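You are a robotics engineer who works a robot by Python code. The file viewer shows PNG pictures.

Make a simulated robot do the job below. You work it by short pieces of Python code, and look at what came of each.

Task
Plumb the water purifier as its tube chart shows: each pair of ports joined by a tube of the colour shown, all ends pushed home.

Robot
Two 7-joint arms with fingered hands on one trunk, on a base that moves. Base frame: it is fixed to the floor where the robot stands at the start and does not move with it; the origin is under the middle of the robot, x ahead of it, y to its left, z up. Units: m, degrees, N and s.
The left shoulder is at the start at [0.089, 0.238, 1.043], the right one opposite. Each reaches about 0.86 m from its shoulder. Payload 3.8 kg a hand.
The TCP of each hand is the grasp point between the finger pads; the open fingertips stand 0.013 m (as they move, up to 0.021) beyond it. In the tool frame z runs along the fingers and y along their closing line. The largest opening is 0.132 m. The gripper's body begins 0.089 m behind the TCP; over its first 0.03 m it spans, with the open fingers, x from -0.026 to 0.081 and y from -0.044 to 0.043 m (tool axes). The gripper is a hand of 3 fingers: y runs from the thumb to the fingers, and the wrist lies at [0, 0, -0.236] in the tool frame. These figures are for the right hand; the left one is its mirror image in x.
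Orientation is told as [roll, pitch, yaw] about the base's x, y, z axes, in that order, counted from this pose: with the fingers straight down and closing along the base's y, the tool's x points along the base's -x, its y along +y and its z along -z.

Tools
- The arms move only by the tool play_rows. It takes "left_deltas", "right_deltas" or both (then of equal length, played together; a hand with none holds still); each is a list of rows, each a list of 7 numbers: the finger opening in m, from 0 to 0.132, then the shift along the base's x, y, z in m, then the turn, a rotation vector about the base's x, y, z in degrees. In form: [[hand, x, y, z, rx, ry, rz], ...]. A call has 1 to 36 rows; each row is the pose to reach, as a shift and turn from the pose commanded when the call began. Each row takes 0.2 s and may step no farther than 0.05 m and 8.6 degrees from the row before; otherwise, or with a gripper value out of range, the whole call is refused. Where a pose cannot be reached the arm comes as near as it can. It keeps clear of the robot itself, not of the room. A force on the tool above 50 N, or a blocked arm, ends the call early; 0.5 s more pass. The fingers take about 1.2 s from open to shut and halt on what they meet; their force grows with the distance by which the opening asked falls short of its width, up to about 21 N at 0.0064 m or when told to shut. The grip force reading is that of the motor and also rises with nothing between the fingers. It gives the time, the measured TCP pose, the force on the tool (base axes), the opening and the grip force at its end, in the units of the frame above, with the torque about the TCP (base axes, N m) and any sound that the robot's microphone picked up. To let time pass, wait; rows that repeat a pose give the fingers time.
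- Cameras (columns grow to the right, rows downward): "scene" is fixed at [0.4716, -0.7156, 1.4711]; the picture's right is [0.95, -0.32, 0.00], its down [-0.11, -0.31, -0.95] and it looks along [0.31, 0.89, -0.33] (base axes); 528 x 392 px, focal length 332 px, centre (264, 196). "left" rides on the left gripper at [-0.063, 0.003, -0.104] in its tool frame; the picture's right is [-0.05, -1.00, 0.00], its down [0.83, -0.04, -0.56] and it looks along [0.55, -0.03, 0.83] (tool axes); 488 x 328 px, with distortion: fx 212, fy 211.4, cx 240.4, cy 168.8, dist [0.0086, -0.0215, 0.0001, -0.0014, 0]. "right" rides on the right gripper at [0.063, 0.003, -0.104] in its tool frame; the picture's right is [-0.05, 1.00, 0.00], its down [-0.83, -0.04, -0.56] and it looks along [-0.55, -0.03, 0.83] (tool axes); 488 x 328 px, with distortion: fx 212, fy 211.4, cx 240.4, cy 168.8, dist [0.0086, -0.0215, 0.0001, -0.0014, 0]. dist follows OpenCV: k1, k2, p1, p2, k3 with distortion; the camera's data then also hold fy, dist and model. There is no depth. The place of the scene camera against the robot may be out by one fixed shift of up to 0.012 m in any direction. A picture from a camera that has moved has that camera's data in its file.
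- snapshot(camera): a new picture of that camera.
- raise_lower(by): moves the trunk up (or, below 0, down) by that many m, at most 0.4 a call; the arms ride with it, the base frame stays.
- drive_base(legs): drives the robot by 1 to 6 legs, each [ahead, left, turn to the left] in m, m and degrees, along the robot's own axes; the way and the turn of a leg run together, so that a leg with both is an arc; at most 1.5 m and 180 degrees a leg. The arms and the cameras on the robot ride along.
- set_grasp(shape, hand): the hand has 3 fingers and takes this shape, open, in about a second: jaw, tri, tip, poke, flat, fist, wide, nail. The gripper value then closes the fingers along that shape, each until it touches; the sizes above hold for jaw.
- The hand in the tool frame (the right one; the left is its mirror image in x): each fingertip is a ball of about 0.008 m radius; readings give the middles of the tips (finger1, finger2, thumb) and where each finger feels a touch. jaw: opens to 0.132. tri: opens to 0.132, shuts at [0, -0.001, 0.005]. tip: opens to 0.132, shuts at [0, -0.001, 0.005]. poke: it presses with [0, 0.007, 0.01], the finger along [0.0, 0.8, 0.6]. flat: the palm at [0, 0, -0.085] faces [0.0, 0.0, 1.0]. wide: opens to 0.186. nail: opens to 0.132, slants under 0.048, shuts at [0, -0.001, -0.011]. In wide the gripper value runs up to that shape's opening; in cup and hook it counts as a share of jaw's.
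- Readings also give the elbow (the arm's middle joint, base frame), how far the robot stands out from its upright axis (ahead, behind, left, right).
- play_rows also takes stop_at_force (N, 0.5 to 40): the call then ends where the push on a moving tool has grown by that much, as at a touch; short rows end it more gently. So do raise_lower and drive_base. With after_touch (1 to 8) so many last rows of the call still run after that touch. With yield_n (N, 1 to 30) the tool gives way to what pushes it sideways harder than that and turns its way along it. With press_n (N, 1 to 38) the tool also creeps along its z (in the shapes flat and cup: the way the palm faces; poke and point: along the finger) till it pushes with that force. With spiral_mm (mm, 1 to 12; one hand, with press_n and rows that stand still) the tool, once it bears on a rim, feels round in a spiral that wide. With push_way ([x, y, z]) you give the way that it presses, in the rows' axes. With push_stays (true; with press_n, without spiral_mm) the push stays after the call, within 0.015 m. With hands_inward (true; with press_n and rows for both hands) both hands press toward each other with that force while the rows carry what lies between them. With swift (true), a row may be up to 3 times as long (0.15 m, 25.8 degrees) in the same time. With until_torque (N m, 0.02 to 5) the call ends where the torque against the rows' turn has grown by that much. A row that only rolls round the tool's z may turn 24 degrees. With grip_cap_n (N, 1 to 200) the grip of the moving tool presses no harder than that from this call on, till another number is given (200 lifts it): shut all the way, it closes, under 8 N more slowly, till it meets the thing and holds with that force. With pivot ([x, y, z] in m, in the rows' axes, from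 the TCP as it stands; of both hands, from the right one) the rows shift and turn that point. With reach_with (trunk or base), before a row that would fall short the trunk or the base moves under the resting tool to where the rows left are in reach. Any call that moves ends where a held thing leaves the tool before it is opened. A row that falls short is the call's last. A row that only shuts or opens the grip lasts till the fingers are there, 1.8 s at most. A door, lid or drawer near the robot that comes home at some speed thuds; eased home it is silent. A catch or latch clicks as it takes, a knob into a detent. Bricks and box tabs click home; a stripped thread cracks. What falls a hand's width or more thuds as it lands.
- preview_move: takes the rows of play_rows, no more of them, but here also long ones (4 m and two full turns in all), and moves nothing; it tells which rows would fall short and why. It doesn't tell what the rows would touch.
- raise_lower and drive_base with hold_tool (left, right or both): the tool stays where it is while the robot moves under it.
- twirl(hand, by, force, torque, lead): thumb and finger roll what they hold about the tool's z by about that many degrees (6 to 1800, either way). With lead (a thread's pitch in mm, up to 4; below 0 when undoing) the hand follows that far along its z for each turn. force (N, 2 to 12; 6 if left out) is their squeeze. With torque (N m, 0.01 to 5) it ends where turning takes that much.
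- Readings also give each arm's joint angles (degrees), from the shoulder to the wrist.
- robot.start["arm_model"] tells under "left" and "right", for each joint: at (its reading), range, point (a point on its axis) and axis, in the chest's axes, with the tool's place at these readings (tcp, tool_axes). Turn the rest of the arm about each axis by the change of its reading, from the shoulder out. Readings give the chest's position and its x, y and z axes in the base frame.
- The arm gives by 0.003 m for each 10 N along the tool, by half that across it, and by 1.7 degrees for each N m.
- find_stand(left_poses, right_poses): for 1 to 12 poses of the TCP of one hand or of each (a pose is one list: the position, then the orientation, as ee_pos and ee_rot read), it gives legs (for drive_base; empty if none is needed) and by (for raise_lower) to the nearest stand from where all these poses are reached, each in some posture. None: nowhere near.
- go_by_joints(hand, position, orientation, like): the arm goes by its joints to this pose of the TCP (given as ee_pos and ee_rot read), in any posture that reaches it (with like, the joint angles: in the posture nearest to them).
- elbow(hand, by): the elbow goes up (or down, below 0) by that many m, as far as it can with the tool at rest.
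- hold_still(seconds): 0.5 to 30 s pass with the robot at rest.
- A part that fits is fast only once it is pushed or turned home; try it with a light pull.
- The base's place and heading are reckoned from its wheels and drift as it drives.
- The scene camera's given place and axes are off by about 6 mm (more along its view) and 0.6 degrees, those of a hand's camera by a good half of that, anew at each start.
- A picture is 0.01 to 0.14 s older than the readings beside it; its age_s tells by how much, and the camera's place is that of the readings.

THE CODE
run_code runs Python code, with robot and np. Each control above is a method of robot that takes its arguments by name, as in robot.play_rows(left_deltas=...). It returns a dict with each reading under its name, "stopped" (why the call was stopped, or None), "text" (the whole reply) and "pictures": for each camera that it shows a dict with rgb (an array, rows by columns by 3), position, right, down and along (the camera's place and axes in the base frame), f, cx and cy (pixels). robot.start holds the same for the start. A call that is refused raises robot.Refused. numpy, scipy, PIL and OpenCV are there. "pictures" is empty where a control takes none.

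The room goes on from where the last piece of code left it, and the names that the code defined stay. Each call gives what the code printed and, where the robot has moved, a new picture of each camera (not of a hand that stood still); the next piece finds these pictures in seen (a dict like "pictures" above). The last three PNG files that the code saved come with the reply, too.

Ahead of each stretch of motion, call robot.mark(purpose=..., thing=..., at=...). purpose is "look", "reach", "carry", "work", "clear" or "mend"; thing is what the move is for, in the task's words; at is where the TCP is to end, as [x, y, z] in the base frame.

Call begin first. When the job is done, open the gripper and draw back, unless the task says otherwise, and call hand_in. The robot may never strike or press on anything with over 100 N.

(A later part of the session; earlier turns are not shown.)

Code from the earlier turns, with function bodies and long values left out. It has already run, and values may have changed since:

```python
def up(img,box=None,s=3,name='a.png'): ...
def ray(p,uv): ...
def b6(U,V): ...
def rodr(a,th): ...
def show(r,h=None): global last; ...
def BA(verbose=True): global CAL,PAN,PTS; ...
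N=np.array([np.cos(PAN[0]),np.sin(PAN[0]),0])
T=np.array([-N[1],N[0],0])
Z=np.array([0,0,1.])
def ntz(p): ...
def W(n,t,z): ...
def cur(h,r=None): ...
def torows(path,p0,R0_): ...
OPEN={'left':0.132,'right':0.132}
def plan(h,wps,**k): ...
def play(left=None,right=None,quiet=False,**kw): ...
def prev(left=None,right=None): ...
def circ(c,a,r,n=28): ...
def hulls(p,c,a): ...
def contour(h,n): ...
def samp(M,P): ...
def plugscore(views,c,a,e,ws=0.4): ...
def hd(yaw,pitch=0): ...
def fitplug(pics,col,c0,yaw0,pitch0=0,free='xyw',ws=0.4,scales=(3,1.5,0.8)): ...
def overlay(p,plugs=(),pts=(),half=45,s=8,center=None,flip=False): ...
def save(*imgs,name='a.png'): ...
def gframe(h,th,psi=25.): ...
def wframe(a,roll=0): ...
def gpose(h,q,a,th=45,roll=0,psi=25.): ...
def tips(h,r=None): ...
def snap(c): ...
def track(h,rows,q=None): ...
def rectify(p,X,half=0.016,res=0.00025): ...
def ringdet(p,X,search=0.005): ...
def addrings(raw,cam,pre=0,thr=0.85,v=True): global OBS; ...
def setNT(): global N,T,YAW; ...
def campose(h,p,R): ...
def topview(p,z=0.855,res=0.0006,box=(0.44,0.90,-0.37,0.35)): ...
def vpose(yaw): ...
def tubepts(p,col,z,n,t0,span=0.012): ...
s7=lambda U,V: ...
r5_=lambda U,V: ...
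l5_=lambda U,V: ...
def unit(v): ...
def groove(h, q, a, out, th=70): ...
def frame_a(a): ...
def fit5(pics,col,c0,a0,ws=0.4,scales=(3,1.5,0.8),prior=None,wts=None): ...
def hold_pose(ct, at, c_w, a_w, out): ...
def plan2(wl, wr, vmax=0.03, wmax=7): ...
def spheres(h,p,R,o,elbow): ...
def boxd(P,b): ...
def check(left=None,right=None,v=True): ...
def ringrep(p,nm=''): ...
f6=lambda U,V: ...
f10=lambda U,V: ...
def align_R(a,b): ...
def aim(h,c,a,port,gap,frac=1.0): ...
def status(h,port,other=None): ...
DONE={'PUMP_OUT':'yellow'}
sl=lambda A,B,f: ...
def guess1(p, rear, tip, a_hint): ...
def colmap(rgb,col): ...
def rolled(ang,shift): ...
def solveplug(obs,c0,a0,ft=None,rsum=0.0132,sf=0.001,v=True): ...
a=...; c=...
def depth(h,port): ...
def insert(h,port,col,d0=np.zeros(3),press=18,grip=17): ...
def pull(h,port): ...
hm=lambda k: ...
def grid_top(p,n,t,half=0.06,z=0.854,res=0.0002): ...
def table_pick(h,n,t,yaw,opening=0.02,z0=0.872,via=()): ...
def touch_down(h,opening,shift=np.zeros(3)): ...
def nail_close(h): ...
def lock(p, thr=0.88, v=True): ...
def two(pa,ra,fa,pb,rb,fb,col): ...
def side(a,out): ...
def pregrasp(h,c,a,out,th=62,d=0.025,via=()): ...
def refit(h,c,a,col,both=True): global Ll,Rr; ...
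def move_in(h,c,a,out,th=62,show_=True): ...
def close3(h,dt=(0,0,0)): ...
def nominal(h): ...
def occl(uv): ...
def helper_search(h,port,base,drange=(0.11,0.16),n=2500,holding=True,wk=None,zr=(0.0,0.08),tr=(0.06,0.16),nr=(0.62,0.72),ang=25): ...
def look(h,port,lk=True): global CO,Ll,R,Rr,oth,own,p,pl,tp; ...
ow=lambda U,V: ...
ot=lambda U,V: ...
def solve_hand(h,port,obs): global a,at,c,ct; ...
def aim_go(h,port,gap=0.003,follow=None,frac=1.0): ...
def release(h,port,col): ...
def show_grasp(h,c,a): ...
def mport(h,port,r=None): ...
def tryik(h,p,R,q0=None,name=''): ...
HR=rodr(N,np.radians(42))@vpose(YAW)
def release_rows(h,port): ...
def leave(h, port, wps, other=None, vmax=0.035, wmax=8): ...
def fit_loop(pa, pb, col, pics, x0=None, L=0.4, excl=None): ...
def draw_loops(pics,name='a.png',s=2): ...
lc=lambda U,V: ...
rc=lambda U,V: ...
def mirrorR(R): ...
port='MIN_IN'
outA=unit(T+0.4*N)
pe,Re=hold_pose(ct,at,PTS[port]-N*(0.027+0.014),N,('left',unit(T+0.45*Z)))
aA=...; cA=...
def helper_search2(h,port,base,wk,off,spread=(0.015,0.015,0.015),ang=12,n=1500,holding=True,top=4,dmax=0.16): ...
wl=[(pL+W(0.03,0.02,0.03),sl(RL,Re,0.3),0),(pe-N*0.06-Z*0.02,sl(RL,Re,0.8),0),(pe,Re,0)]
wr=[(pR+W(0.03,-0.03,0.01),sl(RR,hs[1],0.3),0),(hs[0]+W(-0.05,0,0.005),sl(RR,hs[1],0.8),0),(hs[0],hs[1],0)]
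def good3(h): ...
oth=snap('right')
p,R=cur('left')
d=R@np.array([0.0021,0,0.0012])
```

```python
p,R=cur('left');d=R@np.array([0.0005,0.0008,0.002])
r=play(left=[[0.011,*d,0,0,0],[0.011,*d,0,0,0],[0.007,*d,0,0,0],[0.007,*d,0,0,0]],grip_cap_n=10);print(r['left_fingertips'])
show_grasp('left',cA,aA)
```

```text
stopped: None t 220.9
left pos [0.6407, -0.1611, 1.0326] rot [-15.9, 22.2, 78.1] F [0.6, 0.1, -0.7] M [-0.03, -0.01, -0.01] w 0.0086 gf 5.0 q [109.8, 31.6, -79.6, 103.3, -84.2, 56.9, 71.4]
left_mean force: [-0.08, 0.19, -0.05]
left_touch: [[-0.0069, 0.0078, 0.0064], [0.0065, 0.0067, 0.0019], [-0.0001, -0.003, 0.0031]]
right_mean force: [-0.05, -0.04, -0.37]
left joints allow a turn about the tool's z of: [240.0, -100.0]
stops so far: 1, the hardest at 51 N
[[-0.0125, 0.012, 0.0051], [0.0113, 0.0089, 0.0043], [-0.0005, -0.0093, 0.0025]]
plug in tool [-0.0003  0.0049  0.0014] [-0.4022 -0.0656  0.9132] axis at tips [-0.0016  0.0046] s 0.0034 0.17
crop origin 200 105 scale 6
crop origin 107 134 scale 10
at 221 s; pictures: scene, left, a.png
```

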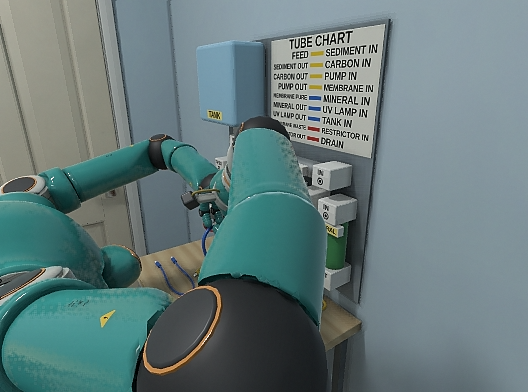

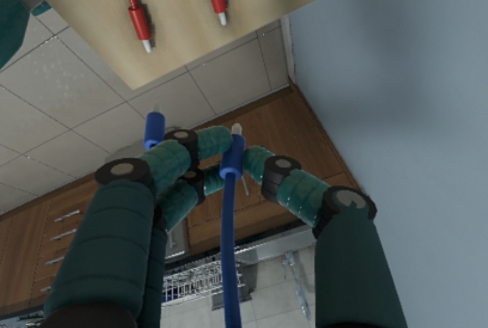

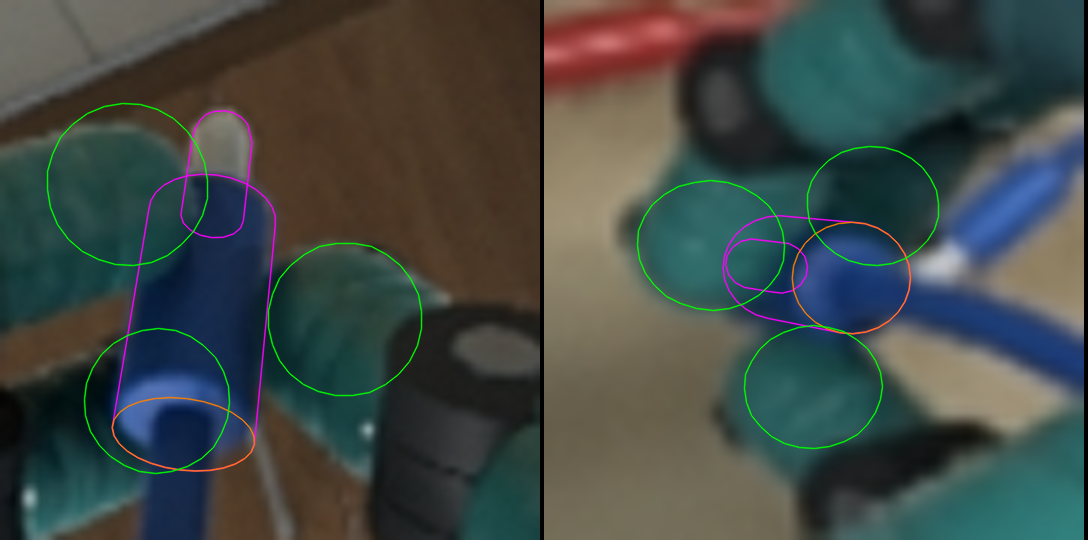

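```python
r=play(left=[[0.0035,0,0,0,0,0,0]]*2,grip_cap_n=10);print(r['left_fingertips'])
own=snap('left');p,R=cur('left');save(overlay(own,[(p+R@[-0.001,0.002,0.007],R@unit([-0.4,0,0.92]))],half=44,s=7,center=(245,155)))
```

```text
stopped: None t 221.7
left pos [0.6407, -0.1611, 1.0327] rot [-15.9, 22.2, 78.1] F [0.6, 0.5, -0.7] M [0.02, 0.03, 0.0] w 0.006 gf 6.2 q [109.8, 31.6, -79.6, 103.3, -84.2, 56.9, 71.4]
left_mean force: [-0.02, 0.32, -0.08]
left_touch: [[-0.007, 0.0084, 0.0071], [0.0062, 0.0046, 0.0013], [-0.0002, -0.0028, 0.0033]]
right_mean force: [0.37, 0.28, -0.7]
left joints allow a turn about the tool's z of: [240.0, -100.0]
stops so far: 1, the hardest at 51 N
[[-0.0125, 0.012, 0.0051], [0.0116, 0.0081, 0.0043], [-0.0005, -0.0093, 0.0025]]
crop origin 201 111 scale 7
at 222 s; pictures: scene, a.png
```

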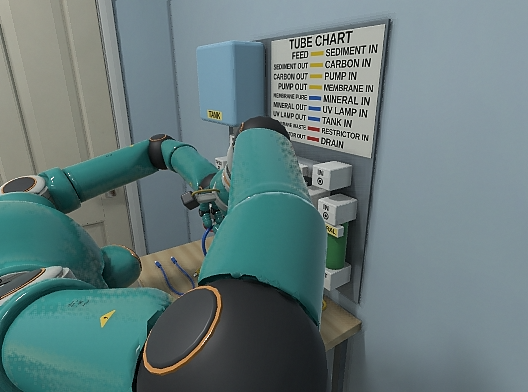

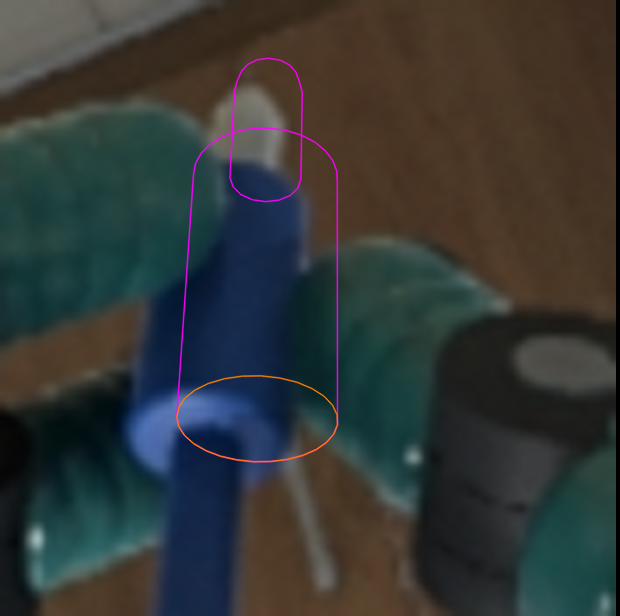

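```python
p,R=cur('left');d=-aA*0.005+side(aA,outA)*0.0008
r=play(left=[[0.0115,*(d*0.2),0,0,0],[0.0115,*d,0,0,0],[0.0115,*d,0,0,0],[0.007,*d,0,0,0],[0.0035,*d,0,0,0],[0.0035,*d,0,0,0]],grip_cap_n=10);print(r['left_fingertips'])
own=snap('left');p,R=cur('left');save(overlay(own,[(p+R@[-0.001,0.002,0.007],R@unit([-0.4,0,0.92]))],half=44,s=7,center=(245,155)))
```

```text
stopped: None t 223.7
left pos [0.6389, -0.1594, 1.0397] rot [-15.9, 22.2, 78.1] F [0.1, 0.5, 0.1] M [-0.01, -0.01, 0.01] w 0.0059 gf 5.5 q [110.2, 31.9, -79.2, 103.5, -83.7, 57.3, 71.5]
left_mean force: [0.17, -0.06, -0.01]
left_touch: [[-0.0075, 0.0072, 0.0078], [0.0063, 0.0062, 0.003], [0.0001, -0.0026, 0.0035]]
right_mean force: [-0.24, -0.11, -0.3]
left joints allow a turn about the tool's z of: [240.0, -100.0]
stops so far: 1, the hardest at 51 N
[[-0.0122, 0.0099, 0.0045], [0.012, 0.0075, 0.0049], [-0.0005, -0.0093, 0.0025]]
crop origin 201 111 scale 7
at 224 s; pictures: scene, left, a.png
```

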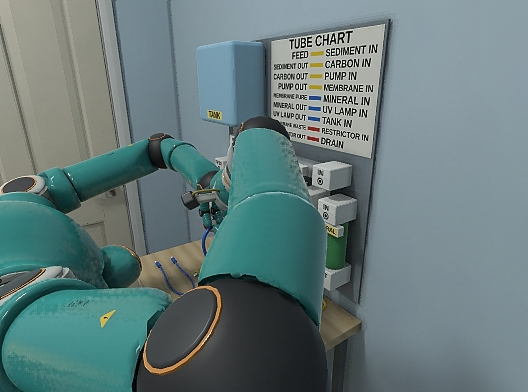

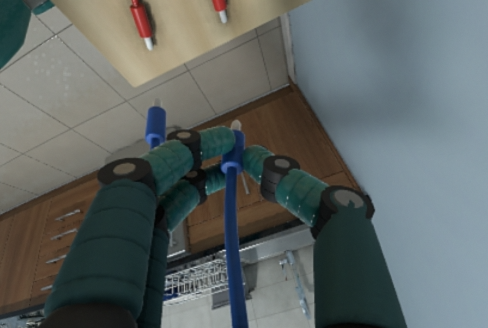

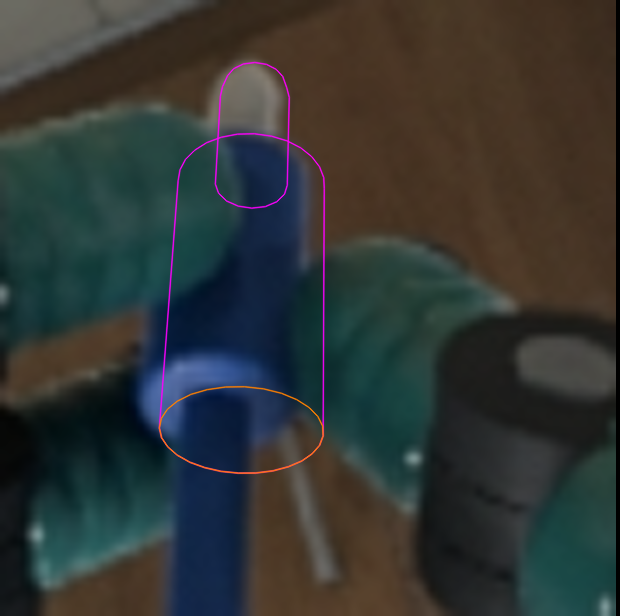

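```python
GO=0.0035
def aim_go(h,port,gap=0.003,follow=None,frac=1.0):
    pn,Rn=aim(h,c,a,port,gap,frac);o='left' if h=='right' else 'right';g=OPEN[h]
    if follow is None: rows={h:plan(h,[(pn,Rn,g)],vmax=0.012,wmax=6)}
    else:
        po,Ro=cur(o);w={h:[(pn,Rn,g)],o:[(po+follow,Ro,OPEN[o])]};L_,R_=plan2(w['left'],w['right'],vmax=0.012,wmax=6);rows=dict(left=L_,right=R_)
    r=play(**rows);print(r[h+'_fingertips']);look(h,port,lk=False)
def insert(h,port,col,d0=np.zeros(3),press=20,grip=16,tilt=6):
    robot.mark(purpose='work',thing=col+' tube into '+port.replace('_',' '),at=(cur(h)[0]+N*(0.014-depth(h,port)[0])).tolist())
    g=-depth(h,port)[0];ss=list(np.arange(0.002,g+0.0135,0.004))+[g+0.014]
    r=play(**{h:[[OPEN[h],*(d0+N*s),0,0,0] for s in ss]},stop_at_force=4.5)
    d=depth(h,port);print('depth',d,last[h+'_fingertips']);mport(h,port)
    if d[0]<0.005: print('NOT IN');return False
    ax=unit(np.cross(cur(h)[1][:,2],N))
    r=play(**{h:[[0,0,0,0,*(ax*tilt*min(1,i/6))] for i in range(9)]},press_n=press,push_way=N.tolist(),grip_cap_n=grip,pivot=(N*0.003).tolist())
    print('depth',depth(h,port),last[h+'_fingertips']);mport(h,port)
    if 'snap' not in r['text']: print('NO SNAP');return False
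    pull(h,port);return True
ct,at=np.array([-0.001,0.003,0.008]),unit([-0.38,-0.03,0.92])
pe,Re=hold_pose(ct,at,PTS[port]-N*(0.027+0.014),N,('left',unit(T+0.45*Z)))
pL,RL=cur('left')
wl=[(pL+W(0.03,0.02,0.03),sl(RL,Re,0.3),GO),(pe-N*0.06-Z*0.02,sl(RL,Re,0.8),GO),(pe,Re,GO)]
L_,R_=plan2(wl,wr,vmax=0.03,wmax=7.5);r=prev(L_,R_)
if 'every row' in r['text']:
    robot.mark(purpose='carry',thing='blue tube to MINERAL IN',at=pe.tolist())
    r=play(left=L_,right=R_);print(r['left_fingertips']);look('left',port)
```

```text
12 rows: every row is in reach
left fingertips at the last pose, as now bent (base frame): [[0.81, -0.059, 1.148], [0.807, -0.082, 1.141], [0.81, -0.078, 1.162]]
right fingertips at the last pose, as now bent (base frame): [[0.748, -0.197, 1.197], [0.765, -0.197, 1.214], [0.765, -0.208, 1.198]]
stopped: None t 226.8
left pos [0.8045, -0.0734, 1.1536] rot [-78.4, -22.4, 81.5] F [0.9, -0.1, -0.5] M [0.01, 0.0, 0.02] w 0.0047 gf 3.1 q [122.4, 31.2, -100.5, 109.3, -158.3, 71.1, 93.6]
right pos [0.7655, -0.1935, 1.1993] rot [50.4, -50.3, 0.7] F [0.0, -0.3, 0.2] M [0.0, -0.01, -0.03] w 0.0 gf 6.1 q [99.5, 106.4, -78.9, 126.4, 112.3, -22.5, -60.0]
left_touch: [[-0.0064, 0.0091, 0.0097], [0.0064, 0.0048, 0.0037], [0.0004, -0.0042, 0.003]]
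left joints allow a turn about the tool's z of: [320.0, -90.0]
right joints allow a turn about the tool's z of: [230.0, -110.0]
stops so far: 1, the hardest at 51 N
[[-0.012, 0.0105, 0.0052], [0.012, 0.0075, 0.0049], [-0.0004, -0.0111, 0.0036]]
ring seen off by [-0.6 -0.3]
lock 1 [-0.   0.1  0.6 -0.5  0.4  0.1]
pred tip [-0.0146  0.0015 -0.0002] [ 1.     -0.0001  0.0009] F [ 0.8 -0.3 -0.5]
crop origin 205 110 scale 8
crop origin 226 63 scale 10
at 227 s; pictures: scene, right, left, a.png
```

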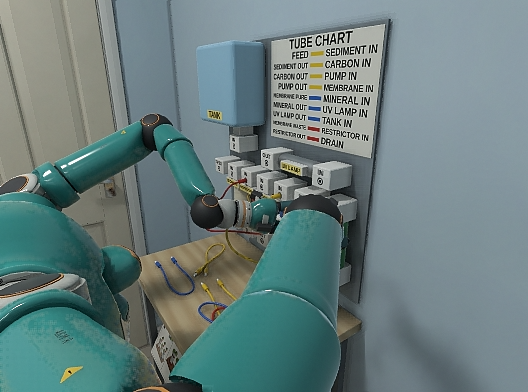

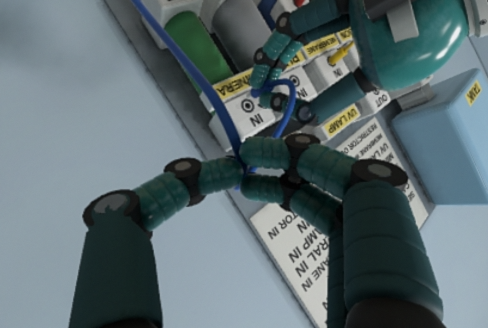

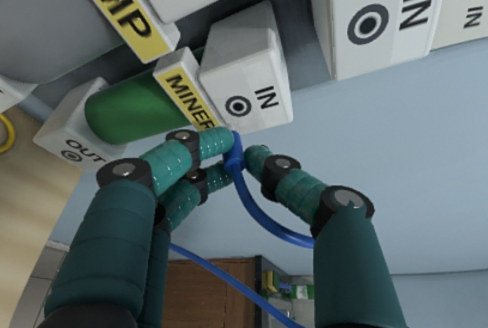

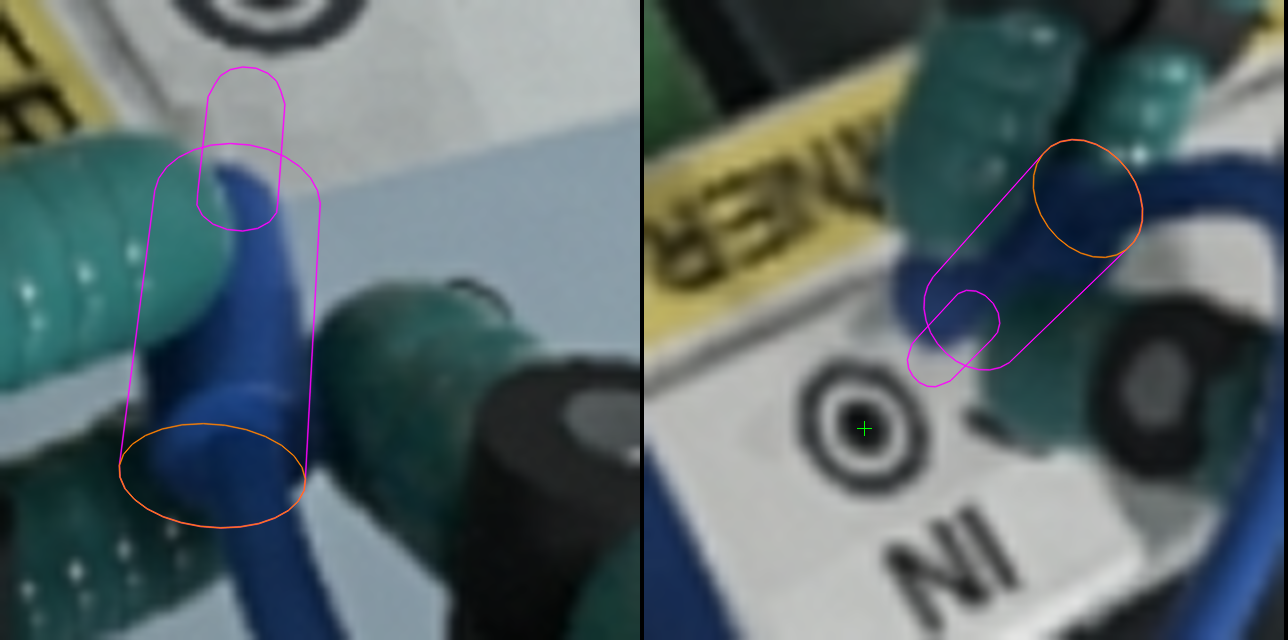

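```python
solve_hand('left',port,[(own,'ball',ow(197,133),0.8),(own,'rear',ow(232,445),0.6),(own,'front',ow(207,215),1.2),(oth,'front',ot(938,296),0.6),(oth,'ball',ot(873,321),0.7)])
```

```text
res [-0.7  0.7  0.1 -0.5 -0.5  0.  -0.1  0.6  1.4  0.9  0.7 -0.9  0.6]
auto shift [-0.0003 -0.0003 -0.0008] 0.203
in hand [-0.0006  0.0037  0.0104] [-0.211   0.1265  0.9693] dir [ 0.9724 -0.0927 -0.2143] tip [-0.0133 -0.0018 -0.0073]
crop origin 205 110 scale 8
crop origin 226 63 scale 10
at 227 s; pictures: a.png
```

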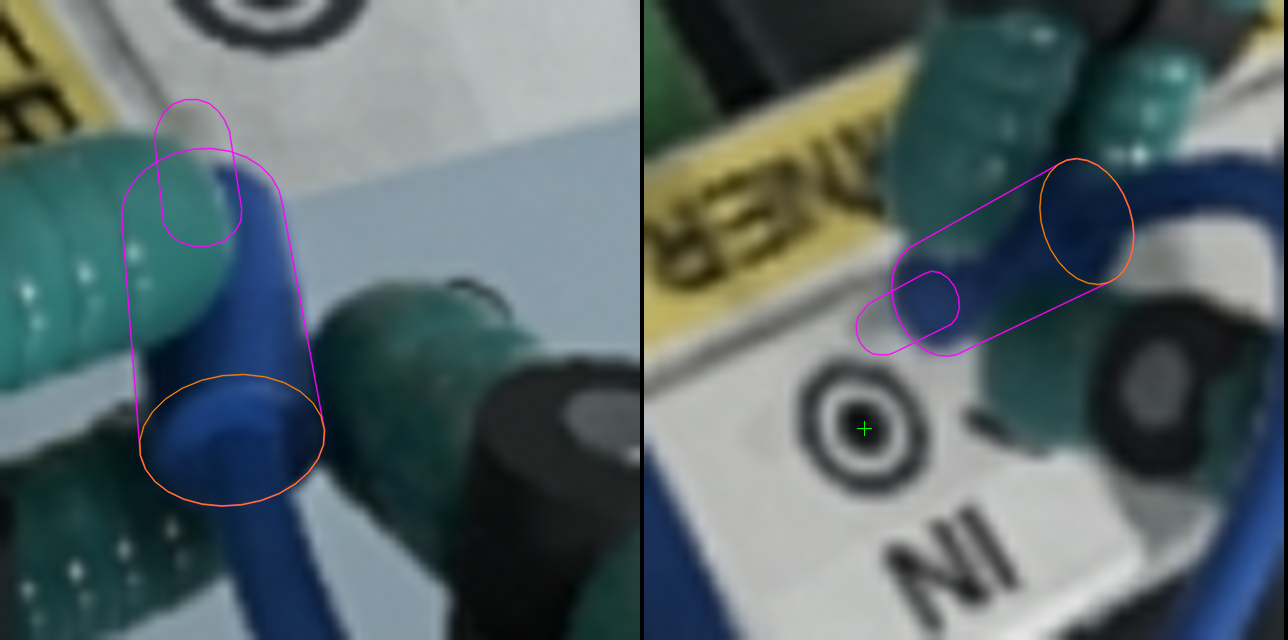

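```python
pn,Rn=aim('left',c,a,port,0.005);po,Ro=cur('right');OPEN['left']=0
L_,R_=plan2([(pn,Rn,0)],[(po+W(-0.012,0.008,-0.015),Ro,0)],vmax=0.012,wmax=6);r=prev(L_,R_)
if 'every row' in r['text']:
    r=play(left=L_,right=R_,grip_cap_n=7);print(r['left_fingertips'],r['right_finger_force']);look('left',port,lk=False)
```

```text
4 rows: every row is in reach
left fingertips at the last pose, as now bent (base frame): [[0.817, -0.058, 1.148], [0.818, -0.08, 1.14], [0.816, -0.078, 1.163]]
right fingertips at the last pose, as now bent (base frame): [[0.735, -0.193, 1.182], [0.752, -0.193, 1.199], [0.751, -0.204, 1.183]]
stopped: None t 229.6
left pos [0.8128, -0.0739, 1.152] rot [-91.2, -26.4, 91.8] F [0.9, 1.1, -0.2] M [0.0, 0.02, 0.01] w 0.0037 gf 4.7 q [128.2, 21.1, -112.9, 105.5, -164.1, 82.1, 106.6]
right pos [0.7511, -0.1885, 1.184] rot [50.4, -50.3, 0.6] F [-1.0, -0.6, 0.5] M [-0.01, 0.0, 0.01] w 0.0 gf 6.7 q [98.6, 107.5, -79.7, 130.2, 105.4, -20.1, -53.6]
left_touch: [[-0.0063, 0.0072, 0.0066], [0.0057, 0.0052, 0.0041], [-0.0005, -0.0026, 0.0028]]
left joints allow a turn about the tool's z of: [320.0, -60.0]
right joints allow a turn about the tool's z of: [220.0, -120.0]
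stops so far: 1, the hardest at 51 N
[[-0.0118, 0.0095, 0.0051], [0.012, 0.0075, 0.0049], [0.0002, -0.0105, 0.0042]] 6.7
lock 2 [ 0.4 -0.3  0.2 -0.9 -0.5  0.4]
pred tip [-0.0038 -0.0013 -0.0009] [ 1.     -0.0068 -0.0013] F [ 1.2  0.8 -0.2]
crop origin 205 110 scale 8
crop origin 216 85 scale 10
at 230 s; pictures: scene, right, left, a.png
```

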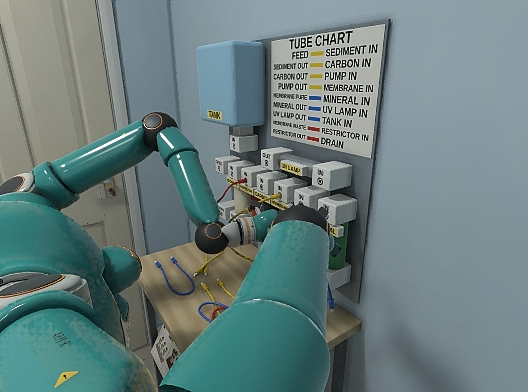

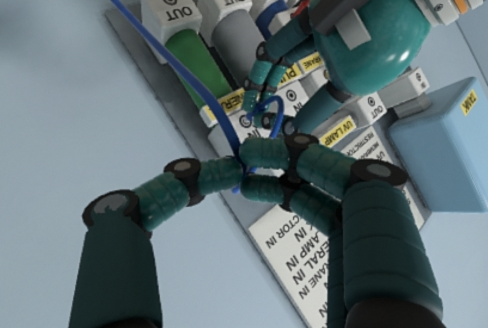

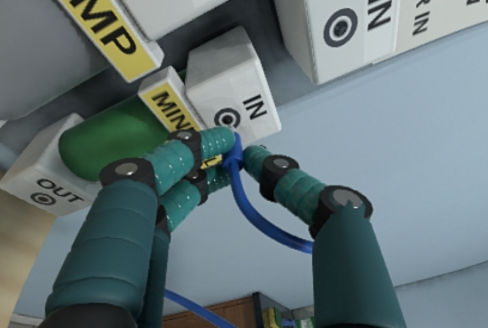

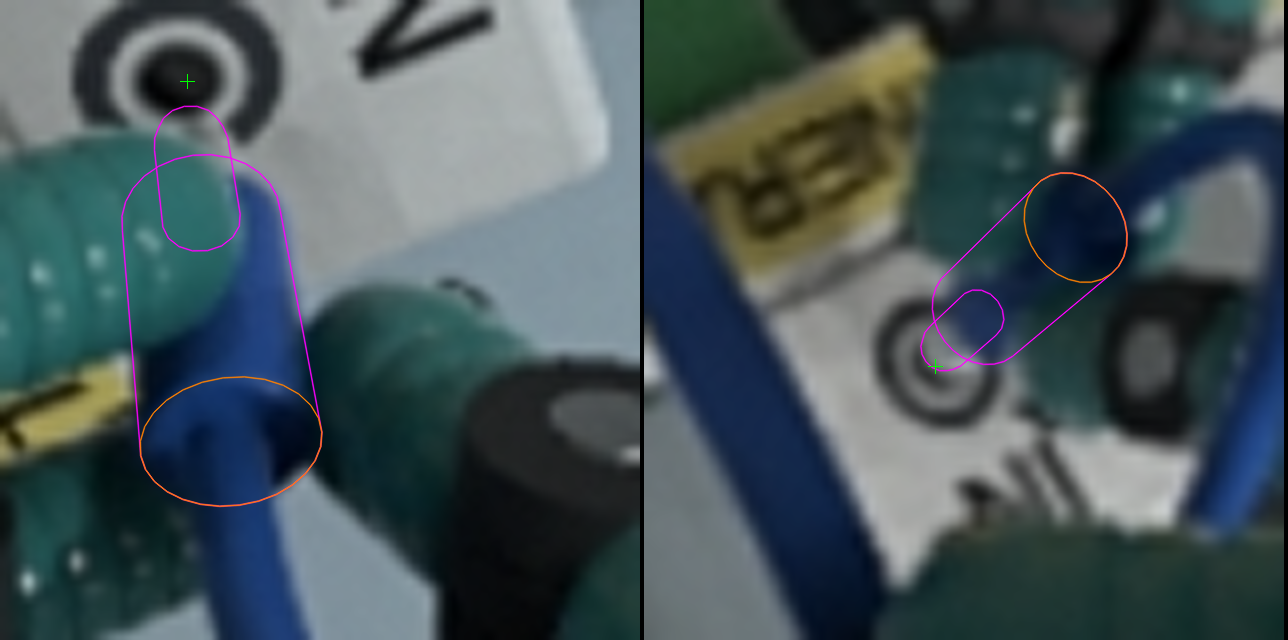

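```python
def rel(port,uo=None,ut=None):
    # stem tip against the hole as the own camera sees it (and the other one, if given)
    o_,d_=ray(own,uo);X=o_+d_*((PTS[port]-o_)@N)/(d_@N);print('hole by own',ntz(X-PTS[port]),'tip vs it',ntz(c+a*0.027-X))
    if ut is not None:
        o_,d_=ray(oth,ut);Y=o_+d_*((PTS[port]-o_)@N)/(d_@N);print('hole by other',ntz(Y-PTS[port]),'tip vs it',ntz(c+a*0.027-Y))
solve_hand('left',port,[(own,'ball',ow(199,150),0.6),(own,'rear',ow(231,443),0.5),(own,'front',ow(207,230),1.0),(oth,'front',ot(993,320),0.7),(oth,'ball',ot(953,345),0.8)])
rel(port,ow(178,78),ot(938,364))
```

```text
res [ 0.2  0.1  0.1  0.1  0.1 -0.6 -0.5 -0.9 -0.1  0.3 -0.5  0.   0.1]
auto shift [ 0.0001 -0.0002 -0.0007] 0.178
in hand [-0.0013  0.0034  0.0089] [-0.181   0.1046  0.9779] dir [ 0.999  -0.0444  0.0051] tip [-0.0051 -0.0015 -0.0002]
crop origin 205 110 scale 8
crop origin 216 85 scale 10
hole by own [ 0.      0.0008 -0.0006] tip vs it [-0.0051 -0.0023  0.0004]
hole by other [ 0.      0.0005 -0.0002] tip vs it [-0.0051 -0.002  -0.    ]
at 230 s; pictures: a.png
```

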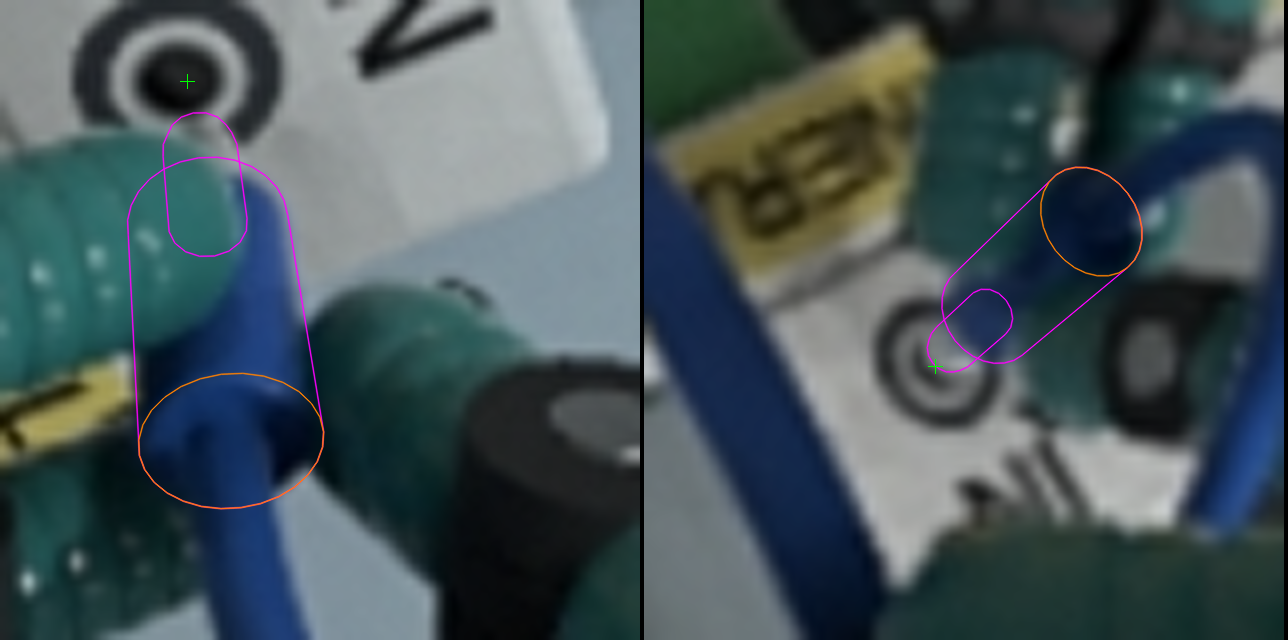

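```python
ok=insert('left',port,'blue',d0=W(0,0.0022,-0.0002),tilt=3);print(ok)
look('left',port,lk=False)
```

```text
stopped: stopped in row 6 (left hand): the force on the tool changed by as much as was asked; the commanded pose now lies on the row's line, as far along as the tool got t 231.6
left pos [0.8252, -0.0675, 1.1533] rot [-91.1, -26.4, 91.9] F [2.1, 1.9, 0.2] M [0.01, 0.03, 0.03] w 0.0042 gf 7.0 q [128.5, 20.9, -114.7, 103.3, -164.1, 79.5, 107.8]
left_touch: [[-0.0072, 0.0075, 0.0101], [0.0056, 0.0049, 0.004], [0.0001, -0.0032, 0.0028]]
left joints allow a turn about the tool's z of: [320.0, -60.0]
stops so far: 1, the hardest at 51 N
stopped in row 6 (left hand): the force on the tool changed by as much as was asked; the commanded pose now lies on the row's line, as far along as the tool got
depth [0.0085 0.0014 0.001 ] [[-0.0118, 0.0095, 0.0051], [0.012, 0.0075, 0.0049], [0.0002, -0.0105, 0.0042]]
F [2.5 1.3 0.2] Mport [ 0.014  0.041 -0.015]
stopped: None t 233.6
left pos [0.8339, -0.0658, 1.1524] rot [-90.4, -26.4, 94.4] F [-18.0, -3.0, 0.2] M [0.0, 0.04, 0.13] w 0.0042 gf 16.3 q [127.7, 19.3, -113.7, 99.2, -161.1, 79.3, 105.6]
left_mean force: [-16.42, -2.34, 0.81]
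left_touch: [[-0.0069, 0.0066, 0.0125], [0.0061, 0.0052, 0.0029], [0.0, -0.0035, 0.0031]]
right_mean force: [-0.31, -0.37, -0.69]
left joints allow a turn about the tool's z of: [310.0, -70.0]
heard: snap
stops so far: 1, the hardest at 51 N
depth [ 0.0173  0.0024 -0.0003] [[-0.0119, 0.0104, 0.0043], [0.0116, 0.0069, 0.0041], [0.0005, -0.0089, 0.0028]]
F [-18.1   2.    0.2] Mport [0.006 0.    0.108]
stopped: None t 234.8
left pos [0.8309, -0.0673, 1.1532] rot [-90.7, -26.3, 94.9] F [7.1, -0.5, -0.5] M [-0.02, -0.01, 0.03] w 0.002 gf 12.1 q [127.9, 19.5, -113.2, 100.6, -161.0, 80.9, 105.6]
left_mean force: [-0.42, -1.39, 0.96]
left_touch: [[-0.0074, 0.0063, 0.0092], [0.0065, 0.0046, 0.0043], [0.0011, -0.0022, 0.0037]]
right_mean force: [-0.49, -0.06, 0.22]
left joints allow a turn about the tool's z of: [310.0, -70.0]
stops so far: 1, the hardest at 51 N
pulled: depth [0.014  0.002  0.0007] F [ 6.7 -2.4 -0.5]
True
lock 3 [-0.2  0.3  0.2 -0.3 -0.   0.5]
pred tip [0.014  0.002  0.0007] [ 0.9999  0.0135 -0.0029] F [ 6.7 -2.4 -0.5]
crop origin 205 110 scale 8
crop origin 214 89 scale 10
at 235 s; pictures: scene, left, a.png
```

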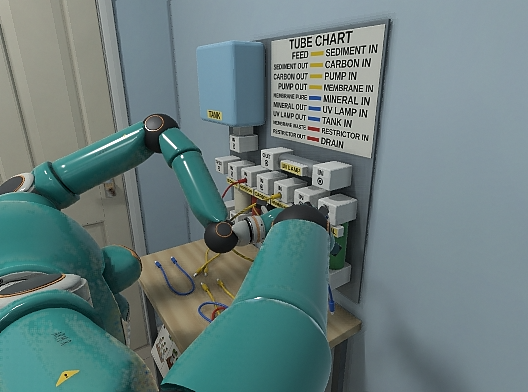

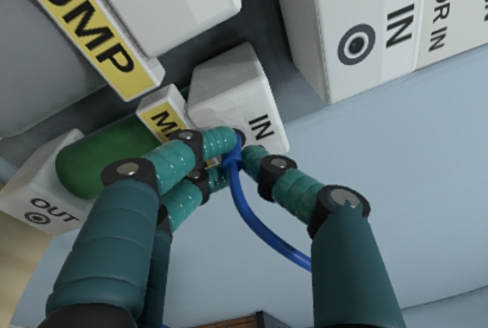

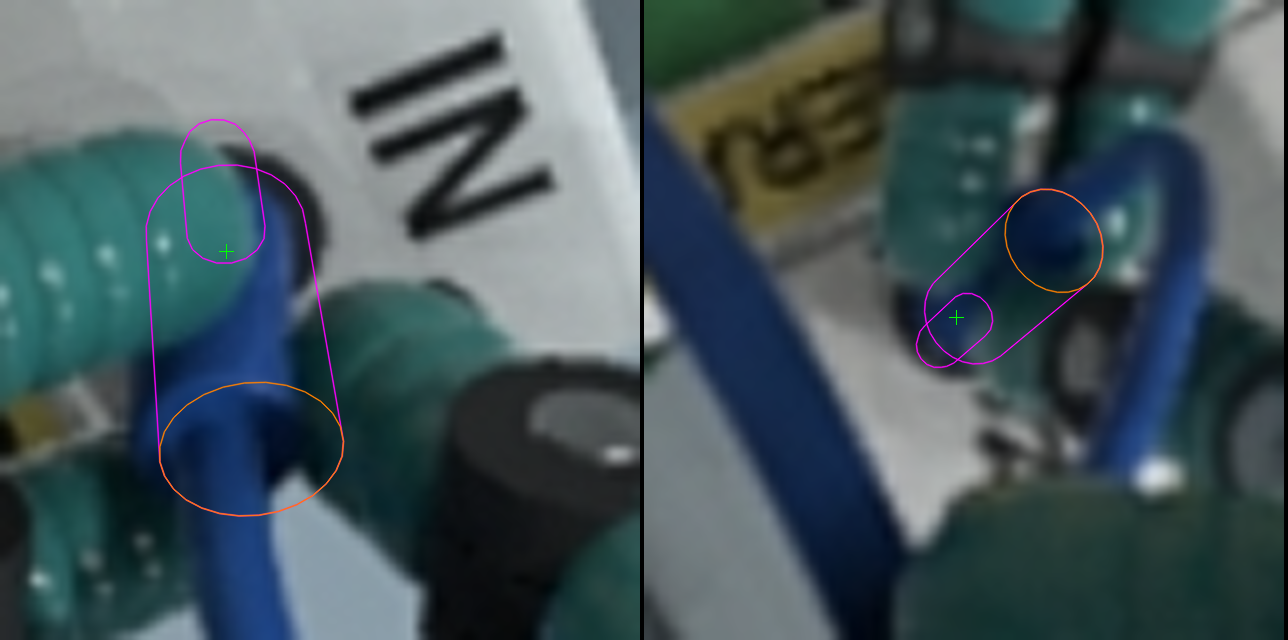

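```python
pL,RL=cur('left');pR,RR=cur('right');outB=unit(T-0.3*N)
Rg=groove('left',W(0.65,-0.39,0.97),unit(-Z+0.05*N),outB,62)[1];ph=W(0.657,-0.375,1.182);Rh=rodr(T,np.radians(-8))@HR
wl=[(W(0.735,-0.285,1.09),sl(RL,Rg,0.25),0.034),(W(0.63,-0.335,0.985),Rg,0.032)]
wr=[(pR,RR,0),(pR*0.6+ph*0.4,sl(RR,Rh,0.4),0),(ph,Rh,0)]
rows=leave('left',port,wl,wr);check(**rows);r=prev(**rows)
if 'every row' in r['text']:
    DONE[port]='blue';robot.mark(purpose='reach',thing='second end of the blue tube',at=wl[-1][0].tolist())
    r=play(**rows,grip_cap_n=6)
```

```text
sleeve in tool [0.0005 0.0034 0.0092]
left end q [101.  28. -79.  96. -98.  58. 109.] ok True min|j6| 58.0 {'low': (0.016, 'kn', 0)} {'low': (0.005, 'tip', 0)}
right end q [105.  88. -77.  99. 141. -69. -61.] ok True min|j6| 20.0 {} {}
rows 17 hand-hand (0.06, 'palm', 'kn', 2) TCP dist max/end 0.203 0.203
17 rows: every row is in reach
left fingertips at the last pose, as now bent (base frame): [[0.683, -0.147, 0.973], [0.696, -0.164, 0.985], [0.703, -0.146, 0.981]]
right fingertips at the last pose, as now bent (base frame): [[0.72, -0.186, 1.191], [0.743, -0.181, 1.193], [0.736, -0.194, 1.183]]
stopped: None t 238.8
left pos [0.6951, -0.1498, 0.9841] rot [-3.2, 28.9, 120.9] F [0.7, 1.1, -0.1] M [0.01, -0.01, -0.02] w 0.0329 gf 0.0 q [100.5, 27.6, -78.1, 97.3, -99.0, 58.2, 110.1]
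right pos [0.7325, -0.1804, 1.1817] rot [42.0, -8.2, 16.0] F [-0.6, -0.4, -0.4] M [-0.01, 0.02, 0.0] w 0.0 gf 6.2 q [105.3, 88.0, -77.6, 99.5, 141.0, -68.7, -61.1]
left joints allow a turn about the tool's z of: [280.0, -60.0]
right joints allow a turn about the tool's z of: [250.0, -120.0]
stops so far: 1, the hardest at 51 N
at 239 s; pictures: scene, right, left
```

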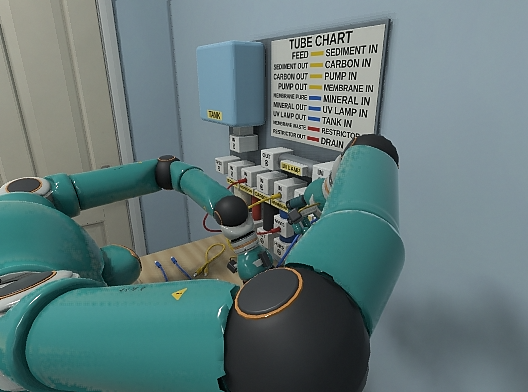

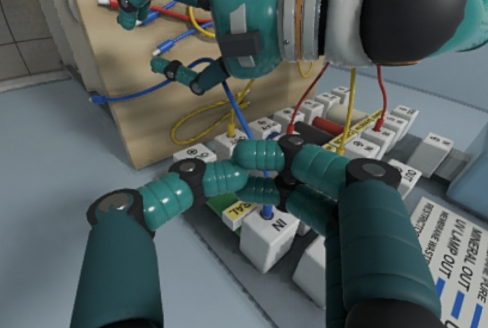

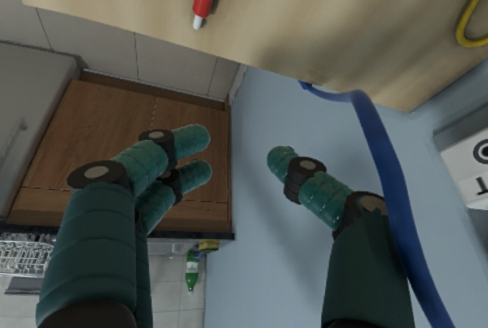

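```python
Rr=snap('right');Ll=snap('left');print(last['right_fingertips'],last.get('right_touch'),last.get('left_touch'));print(last['text'][-400:])
up(Rr['rgb'],(60,0,340,240),4,'r.png');up(Ll['rgb'],(240,40,488,328),4,'l.png');
```

```text
[[0.0125, 0.0031, -0.0118], [-0.012, 0.0017, -0.0111], [0.0002, -0.0067, -0.0135]] None None
bout the tool's z of: [280.0, -60.0]
right joints allow a turn about the tool's z of: [250.0, -120.0]
trunk travel left (down, up): [-0.474, 0.007]
robot x, y, heading: [0.2391, -0.1133, 15.7]
stands out: [0.488, 0.28, 0.319, 0.578]
chest position: [0.2299, -0.1182, 1.178]
chest axes: [[0.9501, 0.2704, -0.1555], [-0.2738, 0.9618, 0.0], [0.1496, 0.0426, 0.9878]]
stops so far: 1, the hardest at 51 N
at 239 s; pictures: r.png, l.png
```

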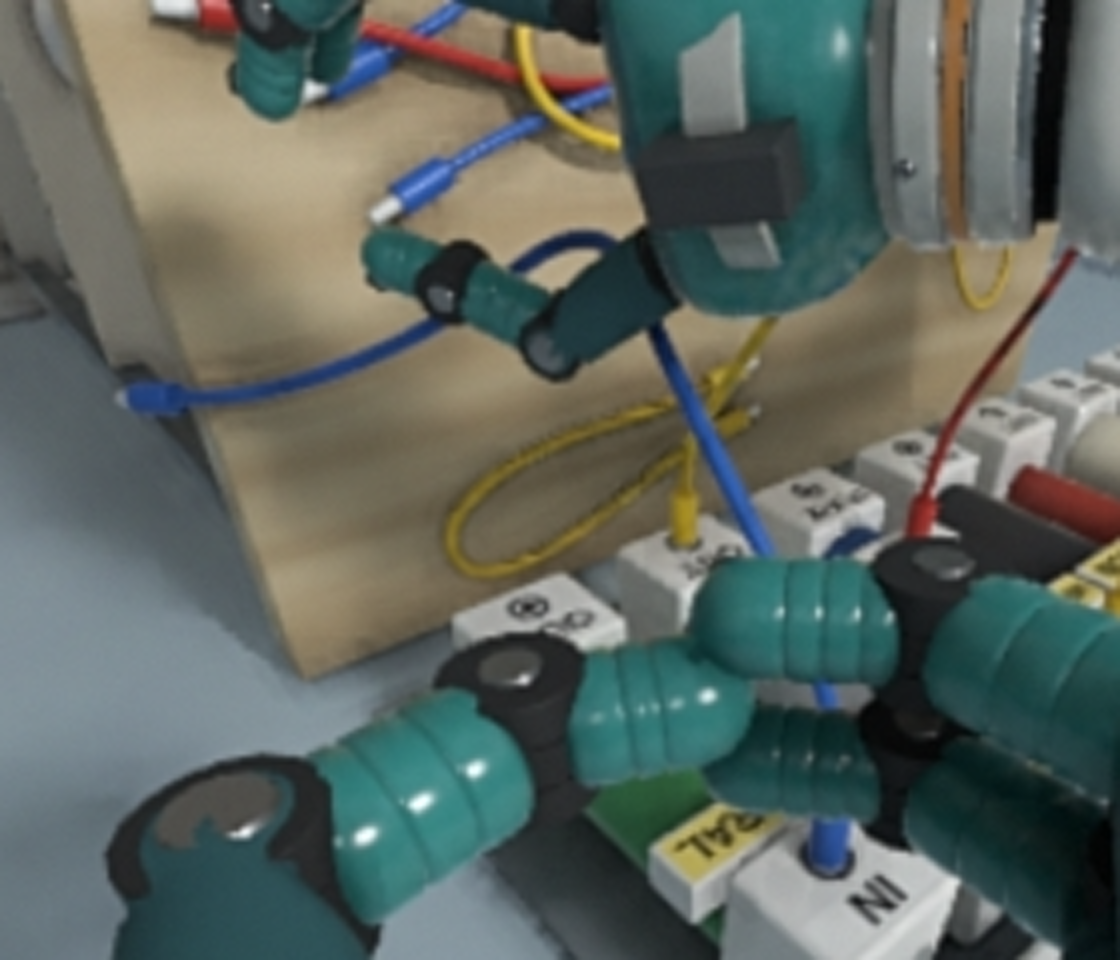

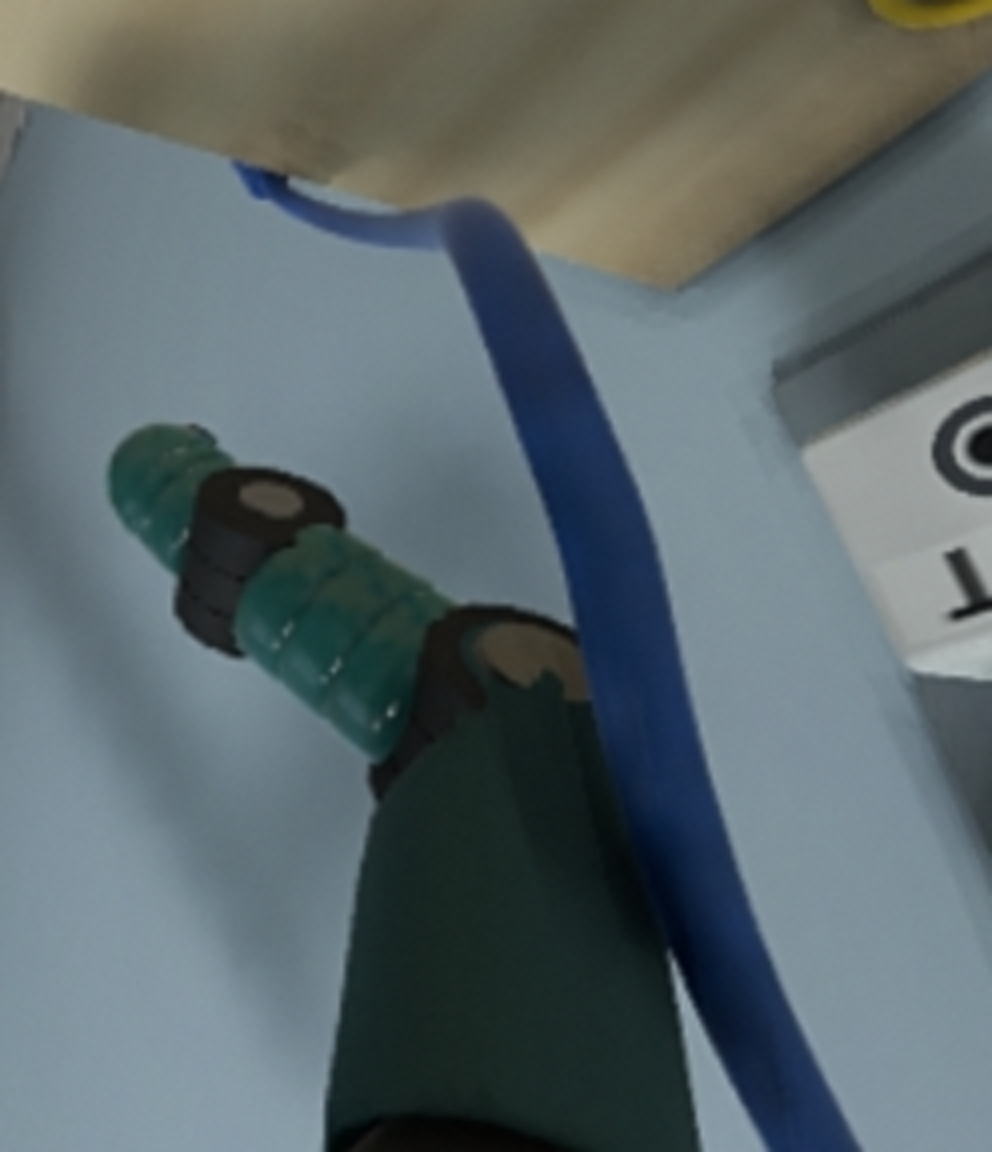

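```python
cB,aB=two(Ll,(307.5,86.3),(300,81),Rr,(105.7,99.5),(92,99.3),'blue')
pL,RL=cur('left');robot.mark(purpose='mend',thing='second end of the blue tube',at=(pL+W(-0.075,0.01,0.0)).tolist())
rows=plan('left',[(pL+W(-0.04,-0.005,0.003),RL,0.03),(pL+W(-0.08,0.005,0.0),RL,0.03)],vmax=0.02);check(left=rows);r=play(left=rows)
Rr=snap('right');Ll=snap('left')
```

```text
tri err [0.0006, 0.0006] [0.0006, 0.0006] len 0.0325 c [ 0.7326 -0.3781  0.83  ] a [ 0.2118 -0.3944 -0.8942] 0.223
left end q [ 102.   28.  -79.  113. -106.   61.  127.] ok True min|j6| 58.0 {} {}
rows 6 hand-hand (0.08, 'body', 'tip', 0) TCP dist max/end 0.229 0.229
stopped: None t 240.6
left pos [0.6159, -0.1662, 0.9844] rot [-3.5, 28.9, 120.9] F [-0.3, -0.1, -0.7] M [-0.03, 0.03, -0.03] w 0.03 gf 0.0 q [102.1, 28.5, -79.1, 113.3, -106.7, 60.6, 127.9]
left joints allow a turn about the tool's z of: [300.0, -80.0]
stops so far: 1, the hardest at 51 N
at 241 s; pictures: scene, left
```

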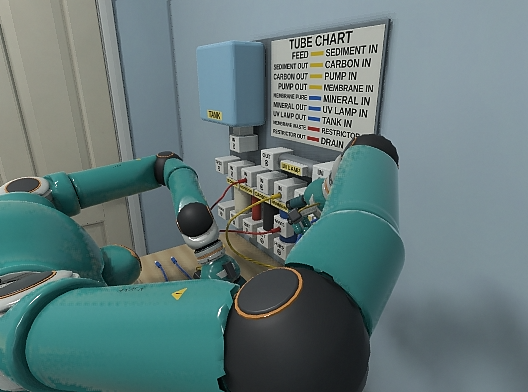

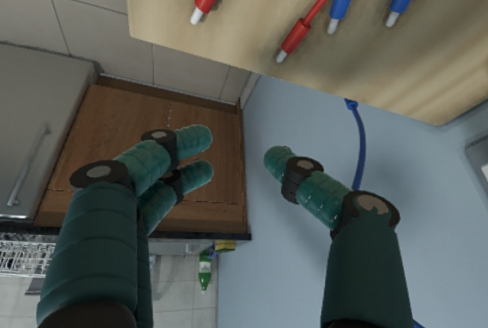

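```python
Rr=snap('right');Ll=snap('left')
up(Rr['rgb'],(60,0,340,240),4,'r.png');up(Ll['rgb'],(280,60,488,328),4,'l.png');
```

```text
at 241 s; pictures: r.png, l.png
```

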